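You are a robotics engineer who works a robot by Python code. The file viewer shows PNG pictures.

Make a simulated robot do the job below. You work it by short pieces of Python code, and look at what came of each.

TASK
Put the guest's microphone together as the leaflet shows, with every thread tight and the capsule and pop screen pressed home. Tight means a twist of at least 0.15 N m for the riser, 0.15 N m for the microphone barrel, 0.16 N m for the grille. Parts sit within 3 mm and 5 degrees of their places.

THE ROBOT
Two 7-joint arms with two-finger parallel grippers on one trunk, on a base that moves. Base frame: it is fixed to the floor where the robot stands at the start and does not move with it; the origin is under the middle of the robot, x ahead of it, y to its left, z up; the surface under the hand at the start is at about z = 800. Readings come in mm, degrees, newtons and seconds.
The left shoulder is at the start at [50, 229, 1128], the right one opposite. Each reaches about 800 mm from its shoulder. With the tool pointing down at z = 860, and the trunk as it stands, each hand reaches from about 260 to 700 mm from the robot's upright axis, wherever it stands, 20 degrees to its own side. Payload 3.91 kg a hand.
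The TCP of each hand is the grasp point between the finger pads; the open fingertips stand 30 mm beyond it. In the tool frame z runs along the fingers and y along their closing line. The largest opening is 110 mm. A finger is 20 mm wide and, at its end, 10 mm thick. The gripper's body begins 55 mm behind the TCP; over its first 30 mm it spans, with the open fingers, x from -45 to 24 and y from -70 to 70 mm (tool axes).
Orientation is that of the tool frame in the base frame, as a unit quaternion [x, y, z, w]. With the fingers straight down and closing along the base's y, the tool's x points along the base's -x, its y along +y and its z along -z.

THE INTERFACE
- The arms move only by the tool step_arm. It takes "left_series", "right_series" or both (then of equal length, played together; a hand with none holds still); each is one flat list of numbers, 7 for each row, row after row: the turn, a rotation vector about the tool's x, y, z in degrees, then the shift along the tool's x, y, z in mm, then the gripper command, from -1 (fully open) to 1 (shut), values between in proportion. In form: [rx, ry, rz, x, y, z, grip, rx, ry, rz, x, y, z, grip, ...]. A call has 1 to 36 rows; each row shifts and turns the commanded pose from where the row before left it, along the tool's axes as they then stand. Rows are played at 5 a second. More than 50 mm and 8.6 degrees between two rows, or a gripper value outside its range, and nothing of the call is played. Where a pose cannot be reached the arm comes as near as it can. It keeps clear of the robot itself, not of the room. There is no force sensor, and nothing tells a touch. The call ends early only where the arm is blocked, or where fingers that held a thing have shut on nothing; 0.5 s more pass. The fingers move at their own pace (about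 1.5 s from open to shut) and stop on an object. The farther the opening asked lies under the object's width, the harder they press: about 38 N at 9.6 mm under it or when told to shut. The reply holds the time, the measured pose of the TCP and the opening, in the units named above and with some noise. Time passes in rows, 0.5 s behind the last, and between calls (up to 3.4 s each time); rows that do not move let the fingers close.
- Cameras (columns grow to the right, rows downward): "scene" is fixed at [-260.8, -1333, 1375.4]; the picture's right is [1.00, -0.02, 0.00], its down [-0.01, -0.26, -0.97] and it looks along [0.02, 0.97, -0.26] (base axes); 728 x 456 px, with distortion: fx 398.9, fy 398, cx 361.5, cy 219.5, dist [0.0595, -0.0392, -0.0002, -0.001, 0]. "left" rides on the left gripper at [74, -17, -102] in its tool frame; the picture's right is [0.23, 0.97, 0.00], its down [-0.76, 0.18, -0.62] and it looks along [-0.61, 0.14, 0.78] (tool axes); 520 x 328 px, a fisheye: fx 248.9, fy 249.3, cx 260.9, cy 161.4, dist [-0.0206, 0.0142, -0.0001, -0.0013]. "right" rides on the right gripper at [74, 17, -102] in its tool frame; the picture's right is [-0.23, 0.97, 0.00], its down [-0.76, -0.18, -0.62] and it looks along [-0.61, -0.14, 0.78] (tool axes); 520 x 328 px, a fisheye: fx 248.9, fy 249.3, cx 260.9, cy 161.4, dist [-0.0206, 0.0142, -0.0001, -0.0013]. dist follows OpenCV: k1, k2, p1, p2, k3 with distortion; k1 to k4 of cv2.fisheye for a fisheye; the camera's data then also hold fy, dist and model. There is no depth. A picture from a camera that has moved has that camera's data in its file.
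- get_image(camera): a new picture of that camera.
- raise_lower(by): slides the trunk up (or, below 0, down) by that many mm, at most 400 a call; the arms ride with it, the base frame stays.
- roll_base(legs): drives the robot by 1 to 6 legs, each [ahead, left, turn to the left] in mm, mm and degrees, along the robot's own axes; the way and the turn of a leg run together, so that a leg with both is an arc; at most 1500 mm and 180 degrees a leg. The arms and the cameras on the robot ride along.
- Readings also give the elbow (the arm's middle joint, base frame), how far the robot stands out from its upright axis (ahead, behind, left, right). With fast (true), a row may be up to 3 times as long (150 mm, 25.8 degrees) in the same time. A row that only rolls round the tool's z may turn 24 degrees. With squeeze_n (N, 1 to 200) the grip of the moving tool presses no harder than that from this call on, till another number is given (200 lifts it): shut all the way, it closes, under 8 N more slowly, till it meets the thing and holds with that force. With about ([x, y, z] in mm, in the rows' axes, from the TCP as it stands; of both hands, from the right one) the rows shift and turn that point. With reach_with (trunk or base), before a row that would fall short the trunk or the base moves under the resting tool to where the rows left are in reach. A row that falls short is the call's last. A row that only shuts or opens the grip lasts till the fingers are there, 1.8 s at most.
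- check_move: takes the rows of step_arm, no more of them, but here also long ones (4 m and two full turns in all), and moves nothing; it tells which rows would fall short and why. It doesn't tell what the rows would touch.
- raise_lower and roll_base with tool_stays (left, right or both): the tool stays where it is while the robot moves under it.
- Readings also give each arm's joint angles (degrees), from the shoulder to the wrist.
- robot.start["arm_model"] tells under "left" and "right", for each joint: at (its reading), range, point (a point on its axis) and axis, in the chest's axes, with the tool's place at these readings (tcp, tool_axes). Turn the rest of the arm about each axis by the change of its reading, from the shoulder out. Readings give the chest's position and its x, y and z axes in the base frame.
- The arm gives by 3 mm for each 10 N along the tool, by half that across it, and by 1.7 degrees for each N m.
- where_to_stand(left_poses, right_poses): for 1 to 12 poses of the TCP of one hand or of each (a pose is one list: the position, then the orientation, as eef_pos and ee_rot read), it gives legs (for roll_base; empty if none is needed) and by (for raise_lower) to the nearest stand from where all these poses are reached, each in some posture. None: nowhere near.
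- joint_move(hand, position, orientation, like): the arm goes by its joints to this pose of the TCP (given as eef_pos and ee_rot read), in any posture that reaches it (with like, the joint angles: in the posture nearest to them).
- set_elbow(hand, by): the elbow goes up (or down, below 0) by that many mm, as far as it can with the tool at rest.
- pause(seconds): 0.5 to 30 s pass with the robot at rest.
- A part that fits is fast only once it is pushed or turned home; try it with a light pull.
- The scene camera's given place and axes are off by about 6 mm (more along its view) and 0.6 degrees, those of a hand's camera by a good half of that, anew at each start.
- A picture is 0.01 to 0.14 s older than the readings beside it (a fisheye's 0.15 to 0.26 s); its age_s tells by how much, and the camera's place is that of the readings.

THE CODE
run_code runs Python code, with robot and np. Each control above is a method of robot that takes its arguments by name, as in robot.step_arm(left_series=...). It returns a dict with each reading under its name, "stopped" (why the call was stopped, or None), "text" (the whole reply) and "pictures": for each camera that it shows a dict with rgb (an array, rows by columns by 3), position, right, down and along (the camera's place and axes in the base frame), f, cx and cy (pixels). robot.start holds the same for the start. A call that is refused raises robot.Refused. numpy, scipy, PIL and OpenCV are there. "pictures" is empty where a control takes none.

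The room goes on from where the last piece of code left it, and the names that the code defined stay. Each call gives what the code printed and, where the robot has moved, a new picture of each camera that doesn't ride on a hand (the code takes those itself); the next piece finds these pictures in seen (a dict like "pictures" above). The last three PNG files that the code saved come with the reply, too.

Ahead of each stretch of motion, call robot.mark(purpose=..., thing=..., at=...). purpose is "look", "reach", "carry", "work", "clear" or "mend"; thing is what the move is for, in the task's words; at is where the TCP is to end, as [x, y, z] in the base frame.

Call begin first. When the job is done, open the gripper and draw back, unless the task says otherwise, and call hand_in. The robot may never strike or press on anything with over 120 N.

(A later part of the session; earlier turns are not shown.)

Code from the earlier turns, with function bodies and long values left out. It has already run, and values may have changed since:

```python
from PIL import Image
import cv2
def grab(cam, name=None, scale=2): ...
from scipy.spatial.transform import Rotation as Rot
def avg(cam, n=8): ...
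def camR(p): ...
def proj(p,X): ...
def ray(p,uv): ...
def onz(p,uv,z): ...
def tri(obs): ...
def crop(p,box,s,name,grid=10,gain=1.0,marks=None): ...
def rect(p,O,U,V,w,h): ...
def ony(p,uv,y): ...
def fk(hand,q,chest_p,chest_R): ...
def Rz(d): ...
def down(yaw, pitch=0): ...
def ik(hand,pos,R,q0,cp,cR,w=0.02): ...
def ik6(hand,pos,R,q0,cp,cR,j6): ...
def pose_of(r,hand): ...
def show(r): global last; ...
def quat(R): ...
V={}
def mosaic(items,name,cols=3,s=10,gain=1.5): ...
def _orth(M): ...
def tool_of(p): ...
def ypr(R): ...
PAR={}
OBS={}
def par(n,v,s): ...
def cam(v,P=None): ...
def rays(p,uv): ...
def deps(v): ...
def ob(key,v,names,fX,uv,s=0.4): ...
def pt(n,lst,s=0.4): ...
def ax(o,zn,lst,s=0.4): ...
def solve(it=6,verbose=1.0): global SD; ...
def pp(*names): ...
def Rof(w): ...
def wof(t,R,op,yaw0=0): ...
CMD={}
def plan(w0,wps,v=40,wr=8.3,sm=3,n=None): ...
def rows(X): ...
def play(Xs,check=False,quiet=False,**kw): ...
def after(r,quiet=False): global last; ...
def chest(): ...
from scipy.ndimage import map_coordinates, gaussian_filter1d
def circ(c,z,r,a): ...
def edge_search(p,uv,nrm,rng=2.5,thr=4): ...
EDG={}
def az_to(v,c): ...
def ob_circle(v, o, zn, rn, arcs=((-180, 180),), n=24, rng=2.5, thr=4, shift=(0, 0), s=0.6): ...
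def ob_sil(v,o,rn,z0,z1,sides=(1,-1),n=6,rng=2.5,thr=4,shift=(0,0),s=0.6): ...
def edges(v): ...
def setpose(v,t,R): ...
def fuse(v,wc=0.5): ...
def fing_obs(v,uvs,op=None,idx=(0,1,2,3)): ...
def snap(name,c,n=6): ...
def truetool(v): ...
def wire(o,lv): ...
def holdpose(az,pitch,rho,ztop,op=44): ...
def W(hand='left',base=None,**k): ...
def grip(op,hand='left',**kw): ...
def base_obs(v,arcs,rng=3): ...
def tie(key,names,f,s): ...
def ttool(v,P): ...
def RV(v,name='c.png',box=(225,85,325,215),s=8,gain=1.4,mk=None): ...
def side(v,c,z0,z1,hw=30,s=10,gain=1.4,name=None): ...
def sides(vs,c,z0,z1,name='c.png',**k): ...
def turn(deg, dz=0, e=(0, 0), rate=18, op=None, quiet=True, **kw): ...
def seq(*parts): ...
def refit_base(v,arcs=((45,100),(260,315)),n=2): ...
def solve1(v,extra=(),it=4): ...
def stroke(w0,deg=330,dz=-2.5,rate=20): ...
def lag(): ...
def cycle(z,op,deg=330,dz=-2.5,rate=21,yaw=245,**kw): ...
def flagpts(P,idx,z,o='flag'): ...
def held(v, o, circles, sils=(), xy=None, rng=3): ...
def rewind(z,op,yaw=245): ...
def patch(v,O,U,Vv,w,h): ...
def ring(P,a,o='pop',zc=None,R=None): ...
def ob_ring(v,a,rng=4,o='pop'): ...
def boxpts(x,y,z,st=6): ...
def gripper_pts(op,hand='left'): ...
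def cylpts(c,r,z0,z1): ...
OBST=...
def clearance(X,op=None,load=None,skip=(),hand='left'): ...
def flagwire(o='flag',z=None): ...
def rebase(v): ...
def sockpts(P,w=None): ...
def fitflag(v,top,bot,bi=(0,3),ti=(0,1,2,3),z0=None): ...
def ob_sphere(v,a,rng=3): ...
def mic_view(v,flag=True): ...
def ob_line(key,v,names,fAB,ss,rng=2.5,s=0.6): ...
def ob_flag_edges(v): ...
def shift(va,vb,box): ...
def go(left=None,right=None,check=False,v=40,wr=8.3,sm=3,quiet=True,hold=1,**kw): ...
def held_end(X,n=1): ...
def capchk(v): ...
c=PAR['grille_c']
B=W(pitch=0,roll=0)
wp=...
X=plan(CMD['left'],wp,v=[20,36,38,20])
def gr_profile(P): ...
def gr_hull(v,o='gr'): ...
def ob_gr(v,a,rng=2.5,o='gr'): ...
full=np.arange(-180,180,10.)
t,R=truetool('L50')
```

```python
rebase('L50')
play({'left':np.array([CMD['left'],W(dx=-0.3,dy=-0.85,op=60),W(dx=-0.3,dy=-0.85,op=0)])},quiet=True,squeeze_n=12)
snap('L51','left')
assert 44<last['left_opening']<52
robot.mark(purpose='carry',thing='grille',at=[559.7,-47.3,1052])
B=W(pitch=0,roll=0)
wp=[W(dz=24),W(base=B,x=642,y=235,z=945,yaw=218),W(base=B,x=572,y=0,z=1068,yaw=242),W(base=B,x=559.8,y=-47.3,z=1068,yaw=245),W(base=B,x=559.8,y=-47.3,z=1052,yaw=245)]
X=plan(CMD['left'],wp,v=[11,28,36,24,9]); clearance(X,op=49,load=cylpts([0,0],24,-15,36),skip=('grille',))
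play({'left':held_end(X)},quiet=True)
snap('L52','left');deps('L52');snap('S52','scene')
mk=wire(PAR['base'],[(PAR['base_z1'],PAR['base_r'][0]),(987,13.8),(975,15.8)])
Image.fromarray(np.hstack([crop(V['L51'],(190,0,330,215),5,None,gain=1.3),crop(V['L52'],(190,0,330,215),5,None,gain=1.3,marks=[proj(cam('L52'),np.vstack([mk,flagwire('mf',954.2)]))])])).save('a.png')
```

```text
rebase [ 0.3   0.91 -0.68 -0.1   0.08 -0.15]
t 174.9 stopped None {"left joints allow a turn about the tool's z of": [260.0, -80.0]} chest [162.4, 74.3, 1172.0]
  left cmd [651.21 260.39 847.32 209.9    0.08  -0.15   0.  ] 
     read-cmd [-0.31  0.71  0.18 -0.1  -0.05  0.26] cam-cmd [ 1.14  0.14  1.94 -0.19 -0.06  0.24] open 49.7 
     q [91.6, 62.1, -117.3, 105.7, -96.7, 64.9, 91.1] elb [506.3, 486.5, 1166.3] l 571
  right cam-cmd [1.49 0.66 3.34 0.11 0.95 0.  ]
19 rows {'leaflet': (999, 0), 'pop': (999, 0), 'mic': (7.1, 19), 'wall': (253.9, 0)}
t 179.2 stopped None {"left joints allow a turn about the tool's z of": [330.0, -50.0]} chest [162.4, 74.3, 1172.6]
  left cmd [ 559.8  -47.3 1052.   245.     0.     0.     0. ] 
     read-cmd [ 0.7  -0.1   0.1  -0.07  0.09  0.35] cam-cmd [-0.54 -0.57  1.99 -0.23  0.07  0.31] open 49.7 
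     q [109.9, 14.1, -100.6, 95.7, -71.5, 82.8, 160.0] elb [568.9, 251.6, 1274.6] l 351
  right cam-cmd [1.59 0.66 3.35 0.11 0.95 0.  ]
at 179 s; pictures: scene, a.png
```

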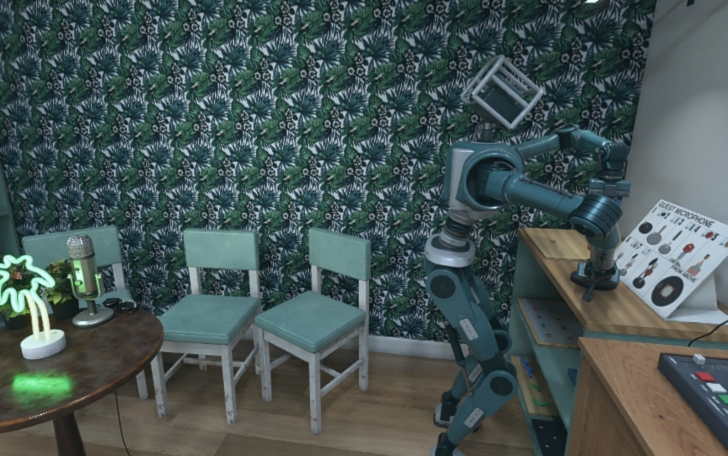

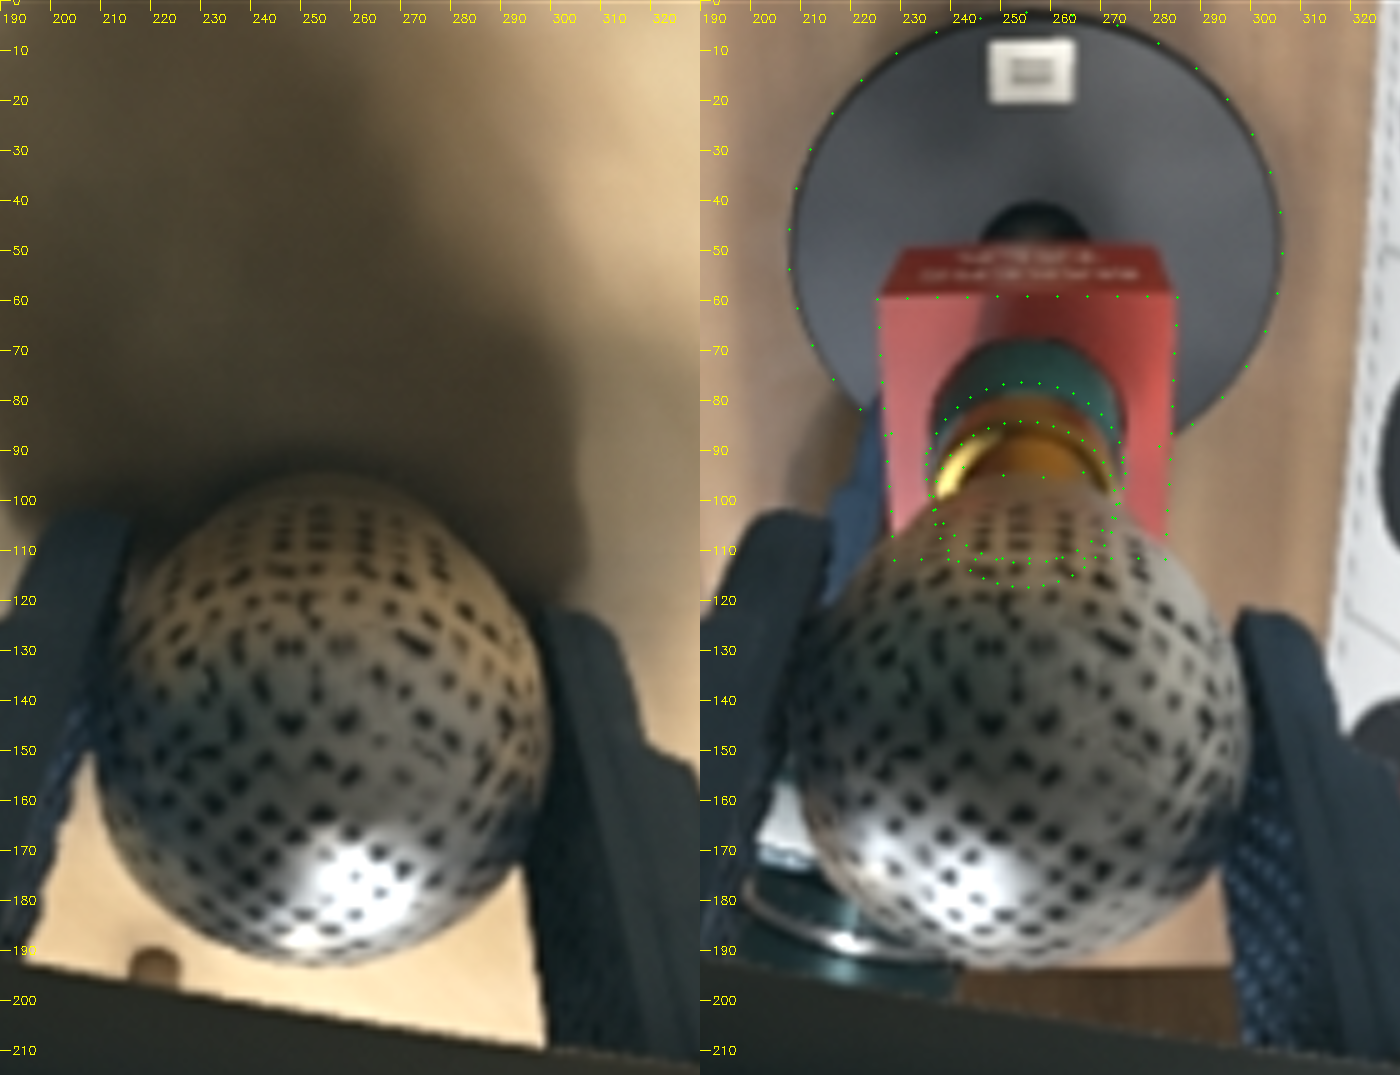

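```python
def ob_flag_edges(v):
    N=['mf','mf_yaw','mf_z','flag_h']; k=-int(round((az_to(v,PAR['mf'])-PAR['mf_yaw'][0])/90))
    I=lambda *a:[(i+k)%4 for i in a]
    ob_line('mf01',v,N,lambda P:flagpts(P,I(0,1),P['mf_z'][0],'mf'),np.linspace(.06,.45,7))
    ob_line('mf32',v,N,lambda P:flagpts(P,I(3,2),P['mf_z'][0],'mf'),np.linspace(.06,.45,7))
    ob_line('mf03',v,N,lambda P:flagpts(P,I(0,3),P['mf_z'][0],'mf'),np.linspace(.08,.92,7))
    ob_line('mf03b',v,N,lambda P:flagpts(P,I(0,3),P['mf_z'][0]-39.7,'mf'),np.linspace(.08,.92,9))
deps('L51')
for it in range(3):
    ob_gr('L51',np.r_[-180:-140:10,-60:70:10,140:180:10]); solve1('L51')
t,R=truetool('L51'); eg=R.T@(np.r_[PAR['gr'],812]-t); axg=R.T@[0,0,-1]; print('grille bottom in tool',eg,'tool ypr',ypr(R),'shift',shift('L51','L52',(230,115,280,160)))
pt('sock',[('L52',(256.3,14.1))],0.4)
mic_view('L52'); t,R=truetool('L52'); b=t+R@eg; print('bottom',b,'offset',PAR['mtop']-b[:2],ypr(R))
rebase('L52')
a=W(pitch=0.03,roll=0.1); a[:2]=PAR['mtop']-(Rof(a)@eg)[:2]; a[2]=1046; print(a-CMD['left'])
assert np.abs((a-CMD['left'])[:2]).max()<2.5
zc=987+eg[2]; print('tcp z with skirt at the brass top',zc)
robot.mark(purpose='carry',thing='grille',at=[a[0],a[1],zc-4])
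go(left=[a,W(base=a,z=zc+3),W(base=a,z=zc-5)],v=[4,7,3],sm=2)
snap('L53','left');mic_view('L53');print('shift',shift('L52','L53',(230,115,280,160)))
crop(V['L53'],(190,0,330,215),5,'a.png',gain=1.3)
```

```text
grille bottom in tool [-0.54 -0.07 35.79] tool ypr [-150.22   -0.02    0.12] shift [-0.04 -0.12]
L52 true [ 560.22  -47.93 1052.61] true-cmd [ 0.42 -0.63  0.61]
bottom [ 560.09  -48.52 1016.82] offset [-0.4   1.27] [-115.11   -0.08    0.32]
rebase [ 0.42 -0.63  0.61 -0.11  0.08  0.32]
[-0.29  1.18 -6.61  0.   -0.05 -0.22  0.  ]
tcp z with skirt at the brass top 1022.7940192210358
t 181.5 stopped None {"left joints allow a turn about the tool's z of": [330.0, -10.0]} chest [162.4, 74.2, 1172.6]
  left cmd [ 559.94  -46.74 1017.79  244.89    0.03    0.1     0.  ] 
     read-cmd [-0.14 -0.06  0.11  0.05 -0.15 -0.29] cam-cmd [-0.02 -1.72  1.45 -0.02 -0.19 -0.25] open 49.7 
     q [106.8, 13.8, -103.1, 96.6, -74.4, 79.9, 160.8] elb [573.6, 250.0, 1257.0] l 351
  right cam-cmd [1.58 0.56 3.37 0.12 0.96 0.  ]
L53 true [ 559.75  -47.16 1018.6 ] true-cmd [-0.18 -0.42  0.81]
shift [-0.05 -0.74]
at 182 s; pictures: scene, a.png
```

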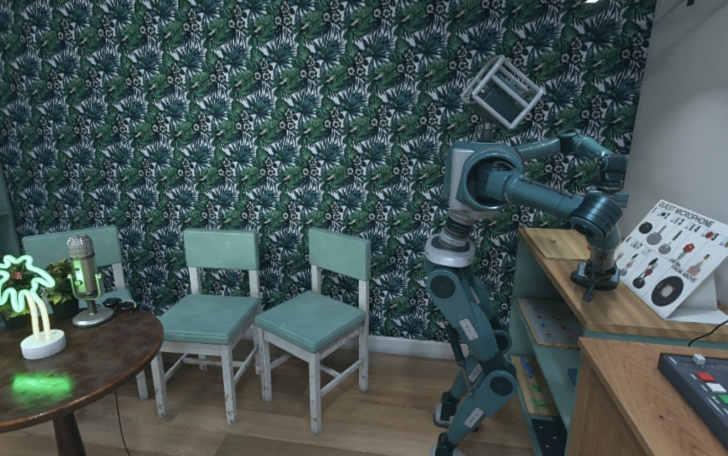

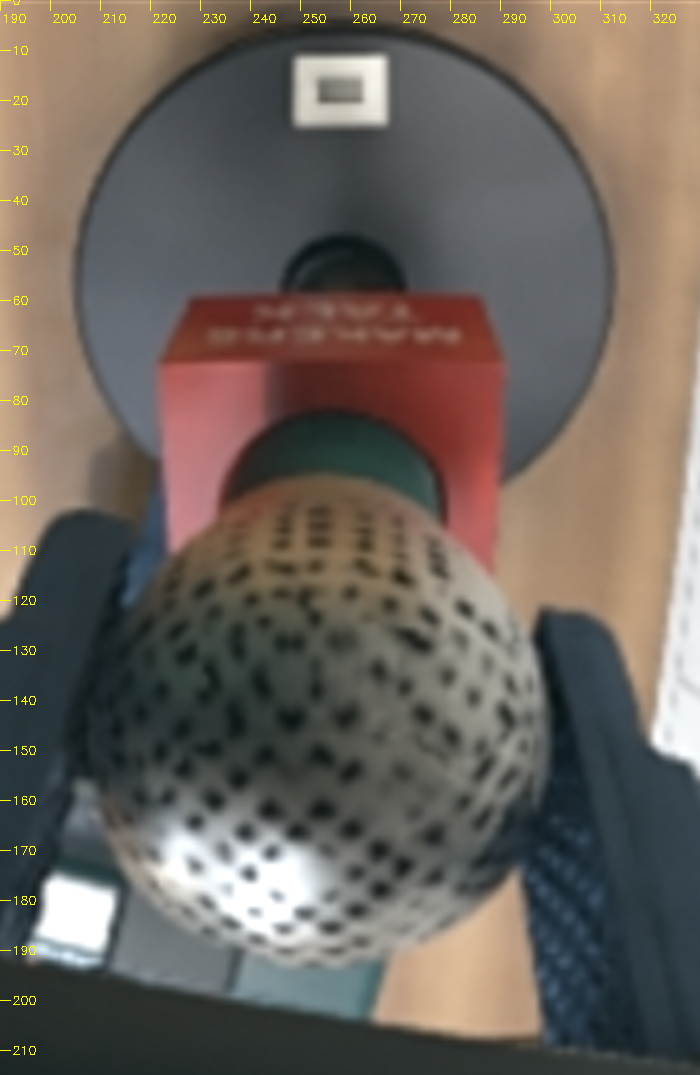

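```python
robot.mark(purpose='work',thing='grille',at=[559.7,-47.3,1012])
go(left=[W(dz=-1.8)],v=1.5,sm=1,hold=0)
turn(328,-1.2,e=(-0.2,0))
snap('L54','left');mic_view('L54');print('lag',lag(),'shift',shift('L53','L54',(230,115,280,160)))
crop(V['L54'],(190,0,330,215),5,'a.png',gain=1.3,marks=[proj(cam('L54'),np.vstack([flagwire('mf',954.2),sockpts(PAR)]))])
```

```text
t 182.0 stopped None {"left joints allow a turn about the tool's z of": [330.0, -10.0]} chest [162.3, 74.0, 1172.5]
  left cmd [ 559.94  -46.74 1015.99  244.89    0.03    0.1     0.  ] 
     read-cmd [ 0.56 -0.76  0.51  0.05 -0.15 -0.29] cam-cmd [-0.47 -1.26  1.29  0.02 -0.15 -0.29] open 49.8 
     q [106.8, 13.7, -103.1, 96.6, -74.5, 79.8, 160.9] elb [571.1, 249.5, 1256.4] l 350
  right cam-cmd [1.58 0.46 3.37 0.11 0.96 0.  ]
t 186.4 stopped None {"left joints allow a turn about the tool's z of": [0.0, -340.0]} chest [162.1, 74.0, 1172.5]
  left cmd [ 559.83  -46.73 1014.79  -83.11    0.03    0.1     0.  ] 
     read-cmd [ 1.37  0.23  0.31  0.08 -0.02  0.06] cam-cmd [-0.8  -0.76  2.58  0.16  0.04  0.16] open 49.7 
     q [94.5, 15.2, -89.2, 97.0, -85.6, 91.4, -164.6] elb [583.0, 251.5, 1196.7] l 354
  right cam-cmd [1.48 0.46 3.28 0.12 0.97 0.  ]
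L54 true [ 559.97  -47.34 1015.91] true-cmd [ 0.15 -0.62  1.12]
lag 0.12081561428556142 shift [0.09 0.62]
at 186 s; pictures: scene, a.png
```

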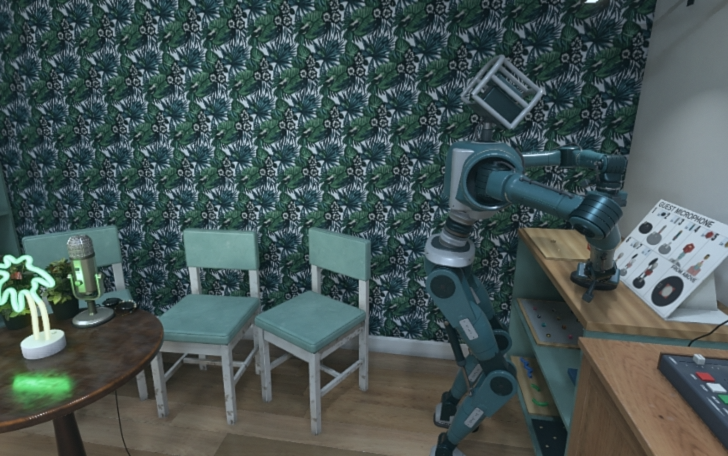

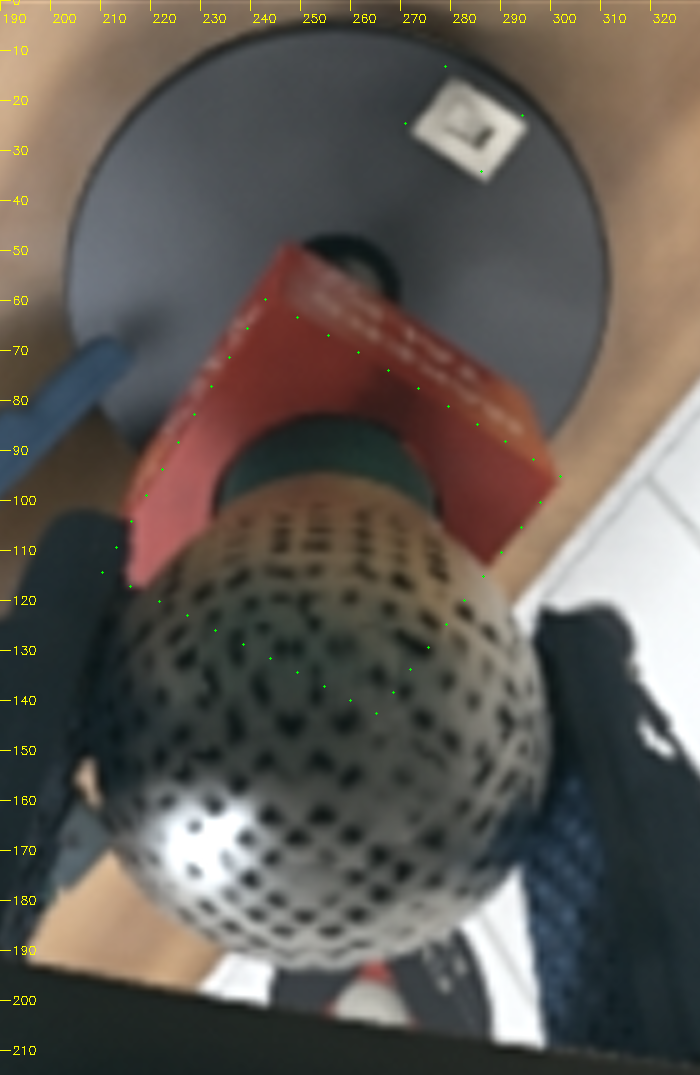

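```python
AXC=np.array([559.7,-46.8])
def gap(v):
    a=V[v]['rgb'][70:105,252:261].mean(1); vv=np.arange(70,105); k=(a[:,1]-a[:,0])/(a[:,1]+a[:,0])
    f=np.interp(np.arange(70,104,.05),vv,k); g=gaussian_filter1d(f,12,order=1); u=np.arange(70,104,.05)
    return round(u[g.argmax()],2),round(u[g.argmin()],2),round(u[g.argmin()]-u[g.argmax()],2)
print(gap('L53'),gap('L54'))
NV=55
def gcycle(z,deg=330):
    global NV
    X=rewind(z,64); X=np.vstack([X,W(base=X[-1],op=0)]); X[:,4:6]=X[0,4:6]
    r=play({'left':X},quiet=True); a=f'L{NV}'; snap(a,'left')
    if r['stopped']: return None
    r=play({'left':held_end(plan(CMD['left'],[W(dyaw=-deg,dz=-2.0)],wr=20,sm=2))},quiet=True); b=f'L{NV+1}'; snap(b,'left'); NV+=2
    A,B=[V[v]['rgb'].mean(2).astype(np.float32) for v in (a,b)]; A,B=[np.log(x+10) for x in (A,B)]; A,B=[x-cv2.GaussianBlur(x,(0,0),3) for x in (A,B)]
    m=cv2.matchTemplate(B[109:166,224:286],A[115:160,230:280],cv2.TM_CCOEFF_NORMED); ij=np.unravel_index(m.argmax(),m.shape)
    print('>>',a,b,'match',round(float(m.max()),2),np.array(ij)-6,'lag',round(lag(),2),'gap',gap(a),gap(b)); return m.max()>0.6 and abs(ij[1]-6)<=1 and not r['stopped']
z=1015.5
for i in range(2):
    ok=gcycle(z); z-=1.2
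    if not ok: break
Image.fromarray(np.hstack([crop(V[f'L{n}'],(200,0,320,200),3.2,None,gain=1.3,grid=0) for n in range(55,NV)])).save('a.png')
```

```text
(np.float64(82.75), np.float64(94.15), np.float64(11.4)) (np.float64(83.55), np.float64(93.8), np.float64(10.25))
t 192.0 stopped None {"left joints allow a turn about the tool's z of": [330.0, -10.0]} chest [162.4, 74.1, 1172.2]
  left cmd [ 559.7   -46.8  1015.5   245.      0.03    0.1     0.  ] 
     read-cmd [ 0.4  -0.9  -1.2   0.35 -0.22  0.02] cam-cmd [-1.61 -0.89 -0.04  0.35 -0.2   0.15] open 49.7 
     q [106.3, 13.8, -103.1, 97.0, -75.4, 79.5, 161.8] elb [574.4, 250.1, 1252.1] l 351
  right cam-cmd [1.66 0.57 3.37 0.12 0.96 0.01]
t 196.0 stopped None {"left joints allow a turn about the tool's z of": [0.0, -340.0]} chest [160.5, 74.4, 1172.5]
  left cmd [ 559.7   -46.8  1013.5   -85.      0.03    0.1     0.  ] 
     read-cmd [-0.5   0.1  -1.3   0.11 -0.1   0.15] cam-cmd [-0.77 -2.12  0.17  0.11 -0.09  0.08] open 49.7 
     q [93.8, 15.0, -88.8, 96.9, -86.3, 91.9, -166.5] elb [584.3, 255.0, 1188.6] l 358
  right cam-cmd [ 1.6   0.65  3.36  0.11  0.96 -0.  ]
>> L55 L56 match 0.96 [0 0] lag 0.11 gap (np.float64(84.35), np.float64(95.6), np.float64(11.25)) (np.float64(85.0), np.float64(95.45), np.float64(10.45))
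t 201.5 stopped None {"left joints allow a turn about the tool's z of": [330.0, -10.0]} chest [160.9, 73.7, 1173.9]
  left cmd [ 559.7   -46.8  1014.3   245.      0.03    0.1     0.  ] 
     read-cmd [ 0.7  -1.   -1.5   0.25 -0.16  0.12] cam-cmd [-0.16 -0.16  0.42  0.25 -0.07  0.13] open 49.7 
     q [105.6, 14.0, -102.5, 97.0, -75.9, 80.0, 161.9] elb [574.2, 249.2, 1248.7] l 350
  right cam-cmd [1.68 0.56 3.37 0.11 0.96 0.  ]
t 205.5 stopped None {"left joints allow a turn about the tool's z of": [0.0, -340.0]} chest [160.8, 73.8, 1173.6]
  left cmd [ 559.7   -46.8  1012.3   -85.      0.03    0.1     0.  ] 
     read-cmd [-0.8   0.4   0.4   0.27 -0.26  0.15] cam-cmd [-1.68 -1.5   1.42  0.18 -0.31  0.15] open 49.7 
     q [94.0, 15.0, -89.2, 96.9, -86.1, 91.7, -166.3] elb [584.6, 251.6, 1194.2] l 354
  right cam-cmd [1.49 0.55 3.36 0.11 0.95 0.  ]
>> L57 L58 match 0.96 [0 0] lag 0.23 gap (np.float64(84.5), np.float64(95.1), np.float64(10.6)) (np.float64(85.0), np.float64(94.95), np.float64(9.95))
at 205 s; pictures: scene, a.png
```

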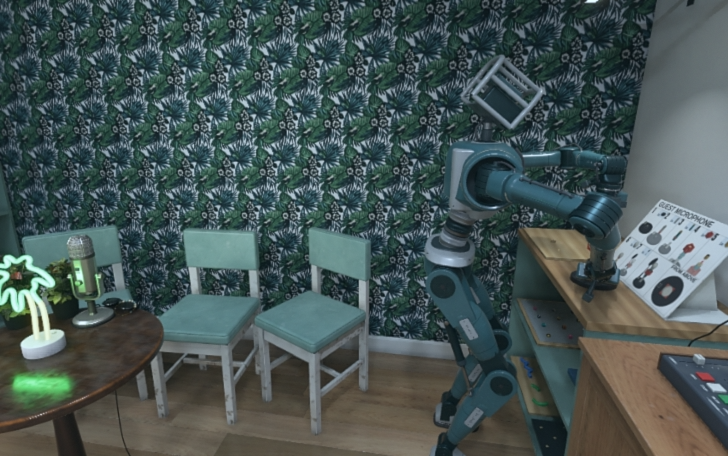

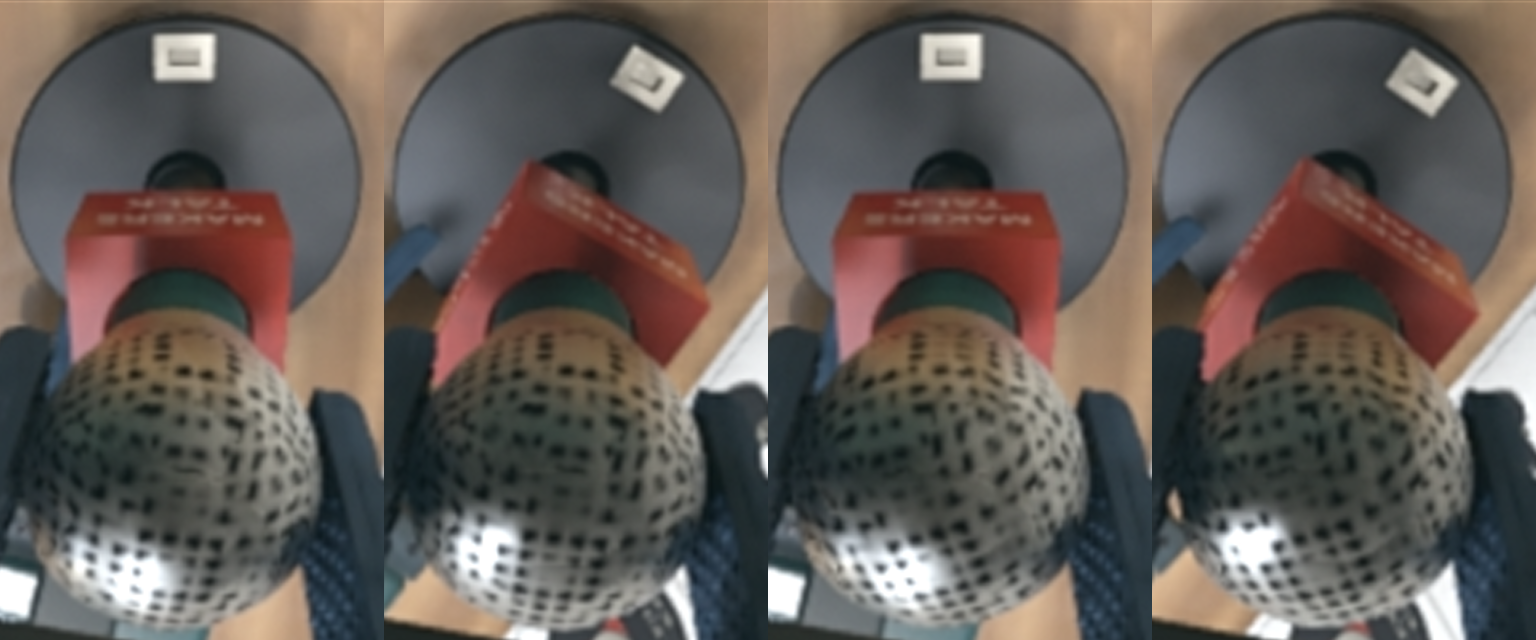

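```python
n0=NV
for i in range(3):
    ok=gcycle(z); z-=1.0
    if not ok: break
Image.fromarray(np.hstack([crop(V[f'L{n}'],(200,0,320,200),3.2,None,gain=1.3,grid=0) for n in range(NV-4,NV)])).save('a.png')
```

```text
t 210.8 stopped None {"left joints allow a turn about the tool's z of": [330.0, -10.0]} chest [160.2, 73.9, 1172.7]
  left cmd [ 559.7   -46.8  1013.1   245.      0.03    0.1     0.  ] 
     read-cmd [ 0.4   0.4   0.2   0.09  0.03 -0.  ] cam-cmd [-0.05 -1.59  1.44  0.27 -0.08 -0.06] open 49.7 
     q [105.6, 14.2, -102.4, 96.9, -75.8, 80.1, 161.5] elb [575.4, 251.8, 1248.5] l 353
  right cam-cmd [1.69 0.55 3.37 0.11 0.96 0.01]
t 214.8 stopped None {"left joints allow a turn about the tool's z of": [0.0, -340.0]} chest [161.8, 73.9, 1171.2]
  left cmd [ 559.7   -46.8  1011.1   -85.      0.03    0.1     0.  ] 
     read-cmd [-0.6  -0.7   1.4   0.35 -0.02  0.06] cam-cmd [-2.04 -0.38  3.26  0.28  0.04  0.13] open 49.4 
     q [93.5, 15.2, -88.5, 97.1, -86.5, 92.0, -166.2] elb [582.3, 250.8, 1190.4] l 353
  right cam-cmd [1.58 0.66 3.37 0.11 0.96 0.  ]
>> L59 L60 match 0.92 [0 0] lag 0.32 gap (np.float64(85.25), np.float64(95.25), np.float64(10.0)) (np.float64(86.15), np.float64(94.85), np.float64(8.7))
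t 220.1 stopped None {"left joints allow a turn about the tool's z of": [330.0, -10.0]} chest [161.7, 73.9, 1171.0]
  left cmd [ 559.7   -46.8  1012.1   245.      0.03    0.1     0.  ] 
     read-cmd [-0.1  -0.8   0.8   0.41  0.09  0.09] cam-cmd [-1.17 -1.47  2.77  0.42  0.15  0.03] open 49.9 
     q [105.5, 14.2, -102.1, 97.0, -76.0, 80.1, 161.9] elb [571.1, 251.8, 1250.9] l 352
  right cam-cmd [1.49 0.66 3.35 0.11 0.95 0.  ]
t 224.6 stopped None {"left joints allow a turn about the tool's z of": [0.0, -340.0]} chest [159.9, 73.2, 1171.9]
  left cmd [ 559.7   -46.8  1010.1   -85.      0.03    0.1     0.  ] 
     read-cmd [ 0.    0.4   1.4   0.75 -0.02  0.06] cam-cmd [-2.08 -0.21  1.97  0.65 -0.15 -0.02] open 49.9 
     q [93.4, 15.2, -88.7, 97.1, -86.5, 91.9, -166.0] elb [588.0, 254.7, 1189.1] l 358
  right cam-cmd [1.58 0.46 3.29 0.11 0.97 0.01]
>> L61 L62 match 0.32 [1 0] lag 0.7 gap (np.float64(84.7), np.float64(94.65), np.float64(9.95)) (np.float64(86.1), np.float64(95.3), np.float64(9.2))
at 225 s; pictures: scene, a.png
```

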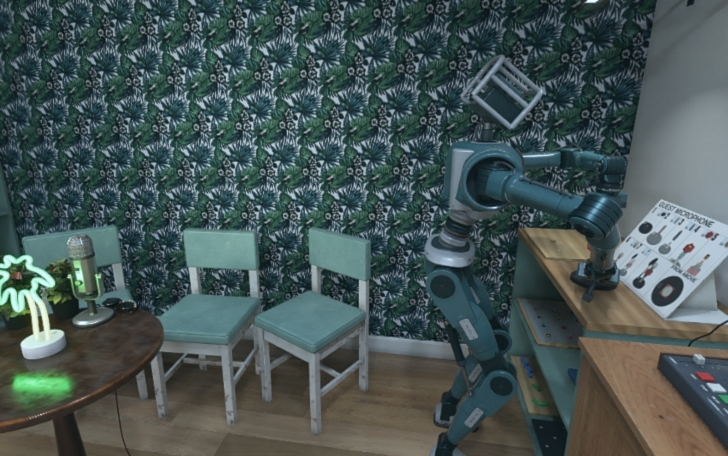

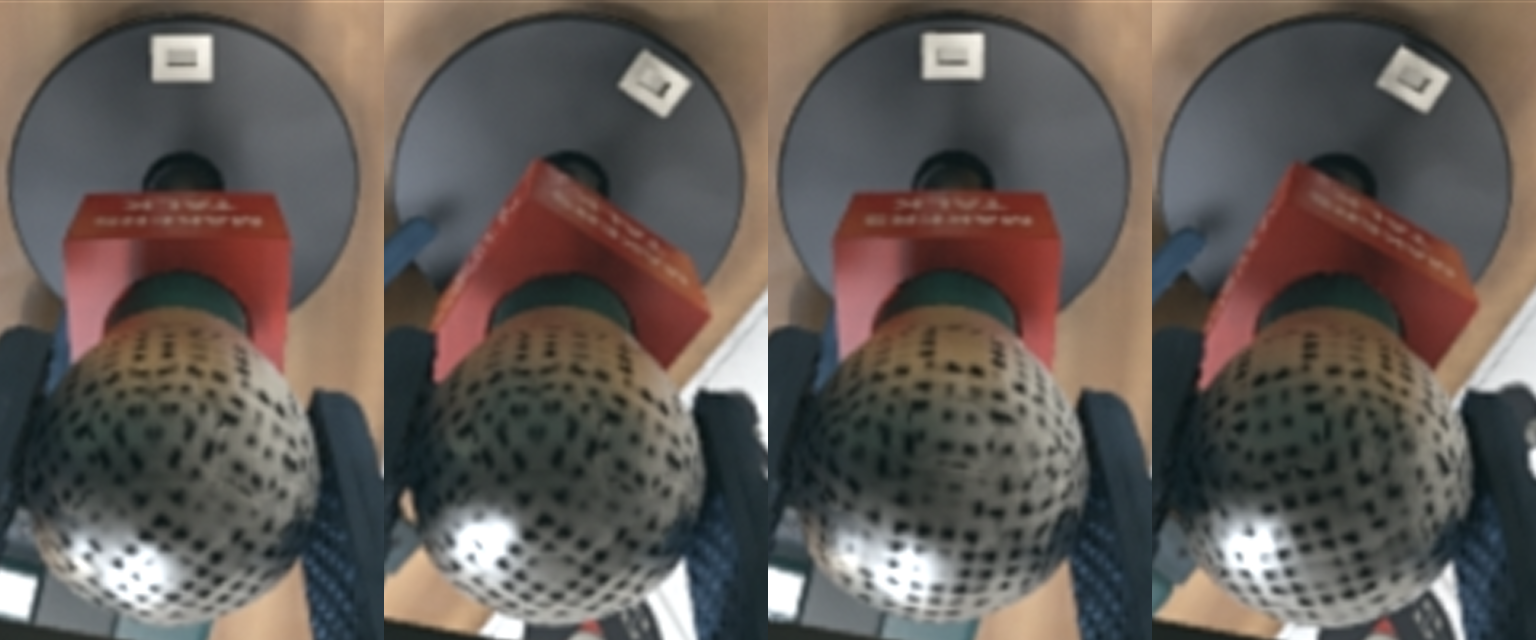

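```python
del OBST['grille']; OBST['mic']=np.vstack([OBST['mic']]+[circ(PAR['base'],z+163.5,r,np.arange(0,360,6.)) for r,z in zip(*gr_profile(PAR))]+[cylpts(PAR['base'],24.7,988,1008)])
robot.mark(purpose='clear',thing='grille',at=[559.7,-47,1085])
grip(64); print('lag',lag())
snap('L63','left'); mic_view('L63')
c=PAR['pop']
robot.mark(purpose='reach',thing='pop screen',at=[c[0],c[1],1088])
B=W(pitch=0,roll=0)
wp=[W(z=1082,yaw=-58),W(base=B,x=640,y=150,z=1105,op=45,yaw=50),W(base=B,x=c[0]-15,y=c[1]-12,z=1105,op=32,yaw=163),W(base=B,x=c[0],y=c[1],z=1090,op=32,yaw=175)]
rebase('L63')
X=plan(CMD['left'],wp,v=[24,30,30,16],wr=8.5); clearance(X); play({'left':X},check=True)
```

```text
t 225.2 stopped None {"left joints allow a turn about the tool's z of": [0.0, -340.0]} chest [159.8, 73.5, 1171.9]
  left cmd [ 559.7   -46.8  1010.1   -85.      0.03    0.1    64.  ] 
     read-cmd [-0.2   0.8   1.8   0.11 -0.11 -0.02] cam-cmd [ 0.09 -0.1   2.71  0.12 -0.05  0.05] open 64.5 
     q [93.4, 15.2, -88.7, 97.1, -86.5, 91.9, -166.5] elb [588.0, 254.7, 1189.1] l 358
  right cam-cmd [1.49 0.66 3.34 0.11 0.95 0.01]
lag 0.11454680658263783
L63 true [ 560.97  -46.98 1011.75] true-cmd [ 1.27 -0.18  1.65]
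rebase [ 1.27 -0.18  1.65  0.1  -0.11 -0.04]
33 rows {'leaflet': (999, 0), 'pop': (23.5, 33), 'mic': (6.2, 0), 'wall': (100.8, 33)}
{'left': 33} every row is in reach
at 225 s; pictures: scene
```

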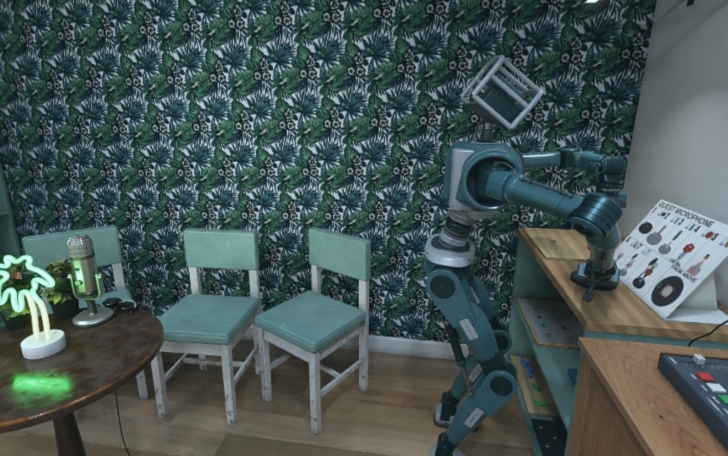

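```python
play({'left':X},quiet=True)
def settle(): after(robot.pause(seconds=0.5),quiet=True)
settle()
snap('L64','left');deps('L64');snap('S64','scene',10);snap('R64','right')
def popwire(o='pop',dz=0): return np.vstack([ring(PAR,np.arange(0,360,5.),o),wire(PAR[o],[(824+dz,PAR['slv_r'][0]),(PAR['slv_z']+dz,PAR['pop_r'][0]),(930+dz,PAR['pop_r'][0])])])
crop(V['L64'],(0,0,520,230),3,'b.png',grid=20,gain=1.3)
crop(V['L64'],(210,20,310,170),7,'a.png',gain=1.6,marks=[proj(cam('L64'),popwire())])
crop(V['S64'],(560,160,660,300),7,'c.png',gain=1.6)
```

```text
t 232.3 stopped None {"left joints allow a turn about the tool's z of": [170.0, -170.0]} chest [160.9, 74.1, 1170.9]
  left cmd [ 839.36  412.53 1090.    175.      0.      0.     32.  ] 
     read-cmd [-1.66  2.77 -1.6  -0.16  0.24 -0.33] cam-cmd [-3.09 -0.27  0.51 -0.14  0.24 -0.35] open 33.5 
     q [105.6, 47.9, -99.7, 38.5, -85.4, 99.6, 1.3] elb [544.1, 426.4, 1228.2] l 519
  right cam-cmd [1.5  0.65 3.37 0.1  0.96 0.01]
t 232.8 stopped None  chest [160.9, 74.1, 1170.9]
  left cmd [ 839.36  412.53 1090.    175.      0.      0.     32.  ] 
     read-cmd [-1.76  2.97 -1.5  -0.27  0.13 -0.34] cam-cmd [-3.11 -0.08  0.64 -0.19  0.19 -0.37] open 33.5 
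     q [105.7, 48.0, -99.7, 38.6, -85.4, 99.6, 1.3] elb [541.1, 426.0, 1228.0] l 518
  right cam-cmd [1.5  0.65 3.35 0.1  0.95 0.01]
at 233 s; pictures: scene, b.png, a.png, c.png
```

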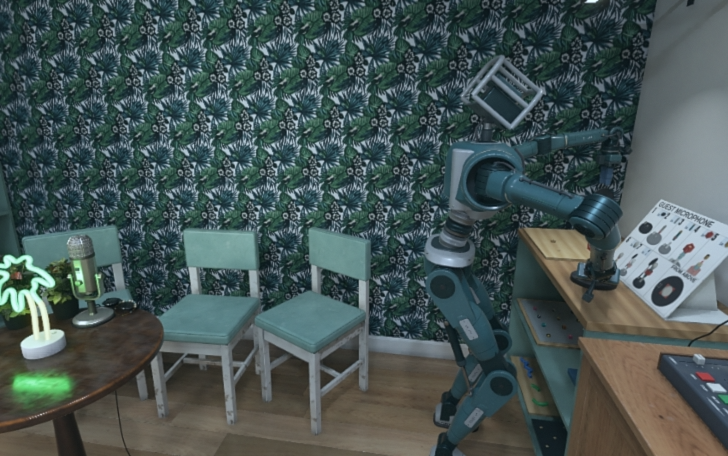

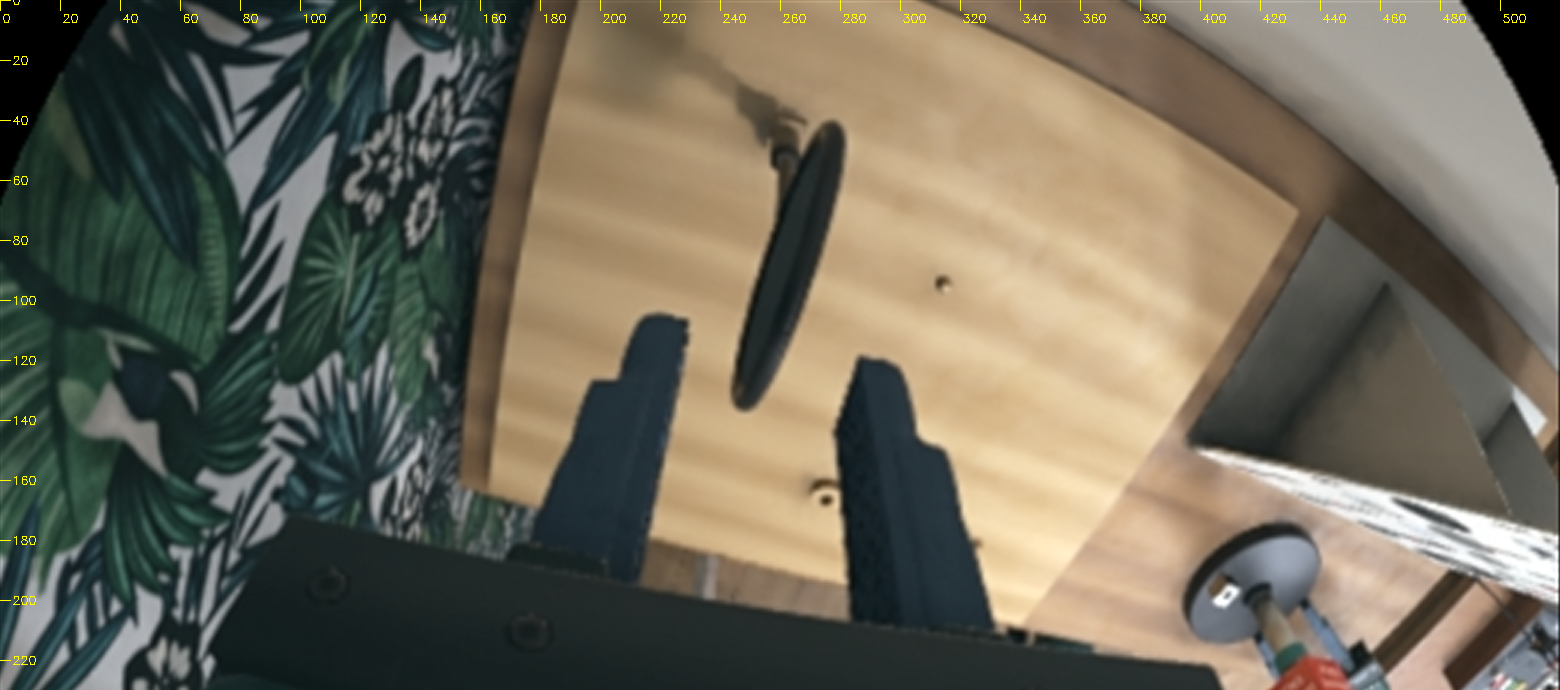

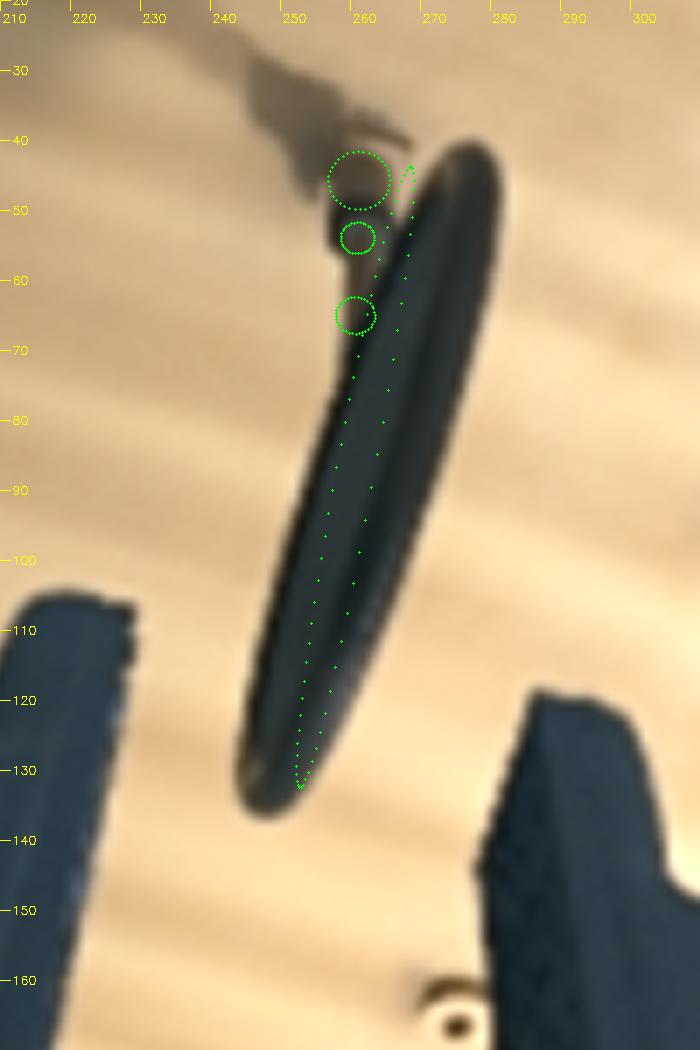

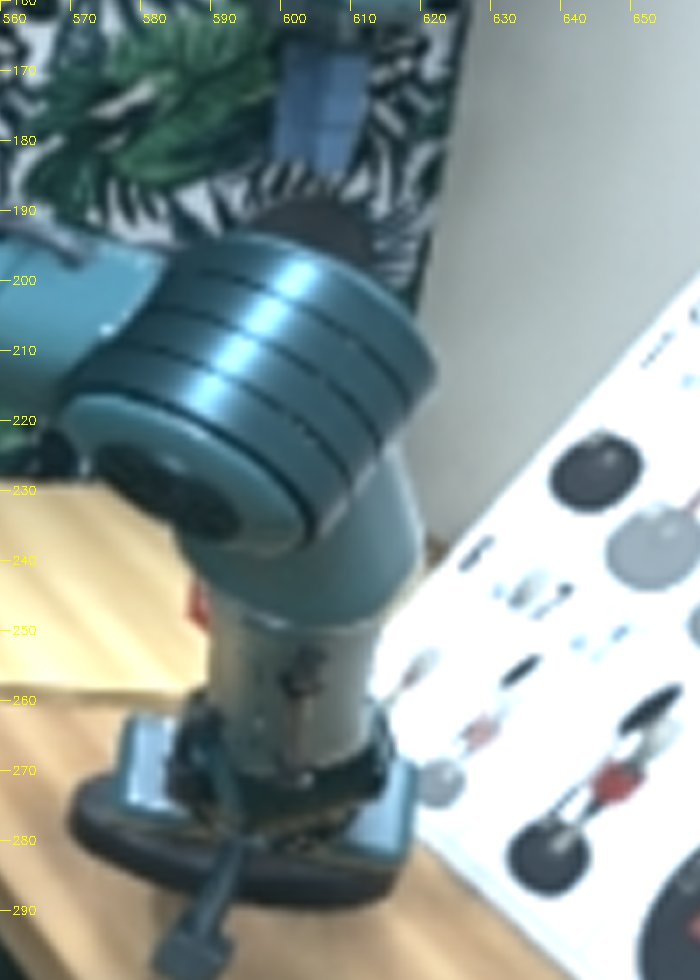

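```python
for k in [k for k in OBS if k[0].startswith('pop:')]: del OBS[k]
for k in [k for k in EDG if k[1]=='pop']: del EDG[k]
par('P0',[839.5,412,999,-10.5,0,0],np.array([5,5,5,5,1,1.])); par('pop_R',39.5,3); par('pop_t',3,1); par('slv_d',123,5)
def popT(x): return x[:3],Rot.from_euler('ZYX',x[3:6],degrees=True).as_matrix()
def ob_torus(v,o,keep=None,rng=2.5,n=48):
    p=cam(v); C,R=popT(PAR[o]); a=np.linspace(0,2*np.pi,n,endpoint=False)
    Xf=lambda a:C+PAR['pop_R'][0]*np.stack([np.sin(a),0*a,np.cos(a)],1)@R.T
    X=Xf(a); uv=proj(p,X); T=proj(p,Xf(a+.002))-uv; T/=np.linalg.norm(T,axis=1)[:,None]; Nn=np.stack([-T[:,1],T[:,0]],1)
    r0=rays(p,uv); N3=np.cross(r0,rays(p,uv+T)); N3*=np.sign((N3*(X-C)).sum(1))[:,None]; Nn*=np.sign((N3*(rays(p,uv+Nn)-r0)).sum(1))[:,None]
    sc=p['f']/np.linalg.norm(X-p['position'],axis=1); uv=uv+Nn*(PAR['pop_t'][0]*sc)[:,None]; E=[];M=[]
    for u,nn,aa in zip(uv,Nn,np.degrees(a)):
        if not(5<u[0]<p['rgb'].shape[1]-5 and u[1]>5) or (keep and not keep(u,aa)): continue
        e=edge_search(V[v],[u],[nn],rng,2.5)
        if len(e): E.append(e[0]);M.append(nn)
    E=np.array(E);M=np.array(M);T=np.stack([-M[:,1],M[:,0]],1);EDG[(v,o,'tor','')]=E;k=sc.mean()
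    def f(P):
        p=cam(v,P); C,R=popT(P[o]); r0=rays(p,E); N=np.cross(r0,rays(p,E+T)); N/=np.linalg.norm(N,axis=1)[:,None]; N*=np.sign((N*(rays(p,E+M)-r0)).sum(1))[:,None]
        L=N@R; return (N@(C-p['position'])+P['pop_R'][0]*np.hypot(L[:,0],L[:,2])+P['pop_t'][0])*k/0.6
    OBS[(o+':tor',v)]=(deps(v)+[o,'pop_R','pop_t'],f,0.6)
def ob_rod(v,o,rn,d0,d1,sides=(1,-1),n=6,rng=2.5):
    p=cam(v); C,R=popT(PAR[o]); w=np.cross(R[:,2],C-p['position']); w/=np.linalg.norm(w); Es=[];sg=[]
    for sd in sides:
        X=C-np.outer(np.linspace(d0,d1,n),R[:,2])+sd*w*PAR[rn][0]; uv=proj(p,X); t=proj(p,X+R[:,2]*.5)-uv; t/=np.linalg.norm(t,axis=1)[:,None]
        E=edge_search(V[v],uv,np.stack([-t[:,1],t[:,0]],1),rng,3); Es+=list(E); sg+=[sd]*len(E)
    E=np.array(Es);sg=np.array(sg);EDG[(v,o,'rod',rn)]=E;k=p['f']/np.linalg.norm(X.mean(0)-p['position'])
    def f(P):
        p=cam(v,P); C,R=popT(P[o]); N=np.cross(R[:,2],rays(p,E)); N/=np.linalg.norm(N,axis=1)[:,None]
        return (sg*(N@(p['position']-C))-P[rn][0])*k/0.6
    if len(E): OBS[(o+':rod'+rn,v)]=(deps(v)+[o,rn],f,0.6)
def popwire(o,x=None):
    C,R=popT(PAR[o] if x is None else x); a=np.linspace(0,2*np.pi,72,endpoint=False)
    L=np.vstack([PAR['pop_R'][0]*np.stack([np.sin(a),0*a,np.cos(a)],1),wire([0,0],[(-PAR['slv_d'][0],3.15),(-175,6.44),(-60,3.15)])]); return L@R.T+C
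for v,uv in [('L16',(77.5,35.7)),('L15',(119,74.5)),('R2',(486,70.7)),('R0',(449,168)),('L27',(400,79.5))]:
    ob('P0:slv',v,['P0','slv_d'],lambda P:popT(P['P0'])[0]-P['slv_d'][0]*popT(P['P0'])[1][:,2],uv,0.9)
pt('sock',[('L64',(408.5,198.3))],0.7)
for it in range(3):
    g=4 if it==0 else 2.5
    ob_torus('L64','P0',lambda u,a:not(u[0]<270 and u[1]<76),g); ob_torus('L15','P0',lambda u,a:u[1]<185 and not 170<a<190,g); ob_torus('L27','P0',lambda u,a:u[1]<215 and not 168<a<192,g)
    ob_torus('R0','P0',lambda u,a:u[0]>464 and u[1]<208,2,24); ob_torus('L2','P0',lambda u,a:u[0]<58 and u[1]<245,g,36)
    for v in ('L15','L16','L27'): ob_rod(v,'P0','slv_r',132,165); ob_rod(v,'P0','pop_r',75 if v=='L16' else 58,112)
    solve(2,9)
pp('P0','pop_R','pop_t','slv_d','pop_r','slv_r','v_L64')
C,R=popT(PAR['P0']); print('foot',C-R[:,2]*(C[2]-812))
mosaic([(v,c,h,[E for k,E in EDG.items() if k[0]==v and k[1]=='P0']+[proj(cam(v),popwire('P0'))]) for v,c,h in (('L64',(260,85),55),('L15',(75,140),95),('L27',(440,135),95),('L2',(55,230),30))],'b.png',4,gain=1.8)
rebase('L64')
```

```text
P0 [839.4  411.44 999.14 -10.76   0.13   0.29] +- [0.39 0.39 0.48 0.21 0.09 0.21]
pop_R [39.92] +- [0.31]
pop_t [2.57] +- [0.2]
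slv_d [121.49] +- [0.65]
pop_r [2.94] +- [0.07]
slv_r [6.47] +- [0.09]
v_L64 [ 0.13 -0.03 -0.15  0.01 -0.02 -0.  ] +- [0.42 0.45 0.63 0.07 0.06 0.07]
foot [839.15 412.45 812.  ]
rebase [-1.97  2.05 -0.86 -0.24  0.15 -0.33]
at 233 s; pictures: b.png
```

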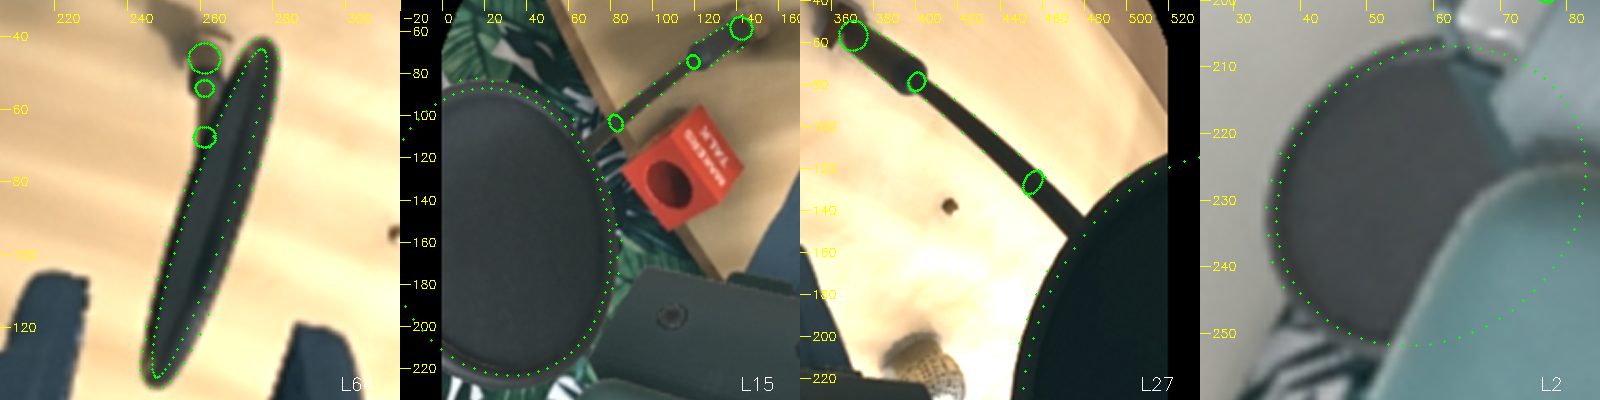

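```python
robot.mark(purpose='reach',thing='pop screen',at=[839.4,411.4,1019])
a=W(x=839.4,y=411.4,z=1072,yaw=169.2,pitch=0,roll=0,op=24)
go(left=[a,W(base=a,z=1019,op=18)],v=[12,16],hold=0)
settle()
snap('L65','left');deps('L65')
crop(V['L65'],(190,30,330,220),5,'a.png',gain=1.8,marks=[proj(cam('L65'),popwire('P0'))])
```

```text
t 234.5 stopped None {"left joints allow a turn about the tool's z of": [170.0, -170.0]} chest [161.0, 74.1, 1170.9]
  left cmd [ 839.4  411.4 1019.   169.2    0.     0.    18. ] 
     read-cmd [ 0.2  -1.3   1.9   0.47 -0.12  0.1 ] cam-cmd [-1.11 -1.64  2.54  0.32 -0.09  0.15] open 18.5 
     q [98.1, 50.7, -99.0, 43.7, -84.4, 91.8, -1.4] elb [540.7, 438.4, 1198.2] l 530
  right cam-cmd [1.49 0.66 3.35 0.11 0.95 0.  ]
t 235.0 stopped None  chest [160.9, 74.1, 1170.9]
  left cmd [ 839.4  411.4 1019.   169.2    0.     0.    18. ] 
     read-cmd [ 0.1  -1.2   2.1   0.47 -0.12  0.1 ] cam-cmd [-1.21 -1.62  2.74  0.31 -0.08  0.14] open 18.5 
     q [98.1, 50.7, -99.0, 43.7, -84.4, 91.9, -1.3] elb [540.7, 438.4, 1198.2] l 530
  right cam-cmd [1.49 0.66 3.35 0.11 0.95 0.01]
at 235 s; pictures: scene, a.png
```

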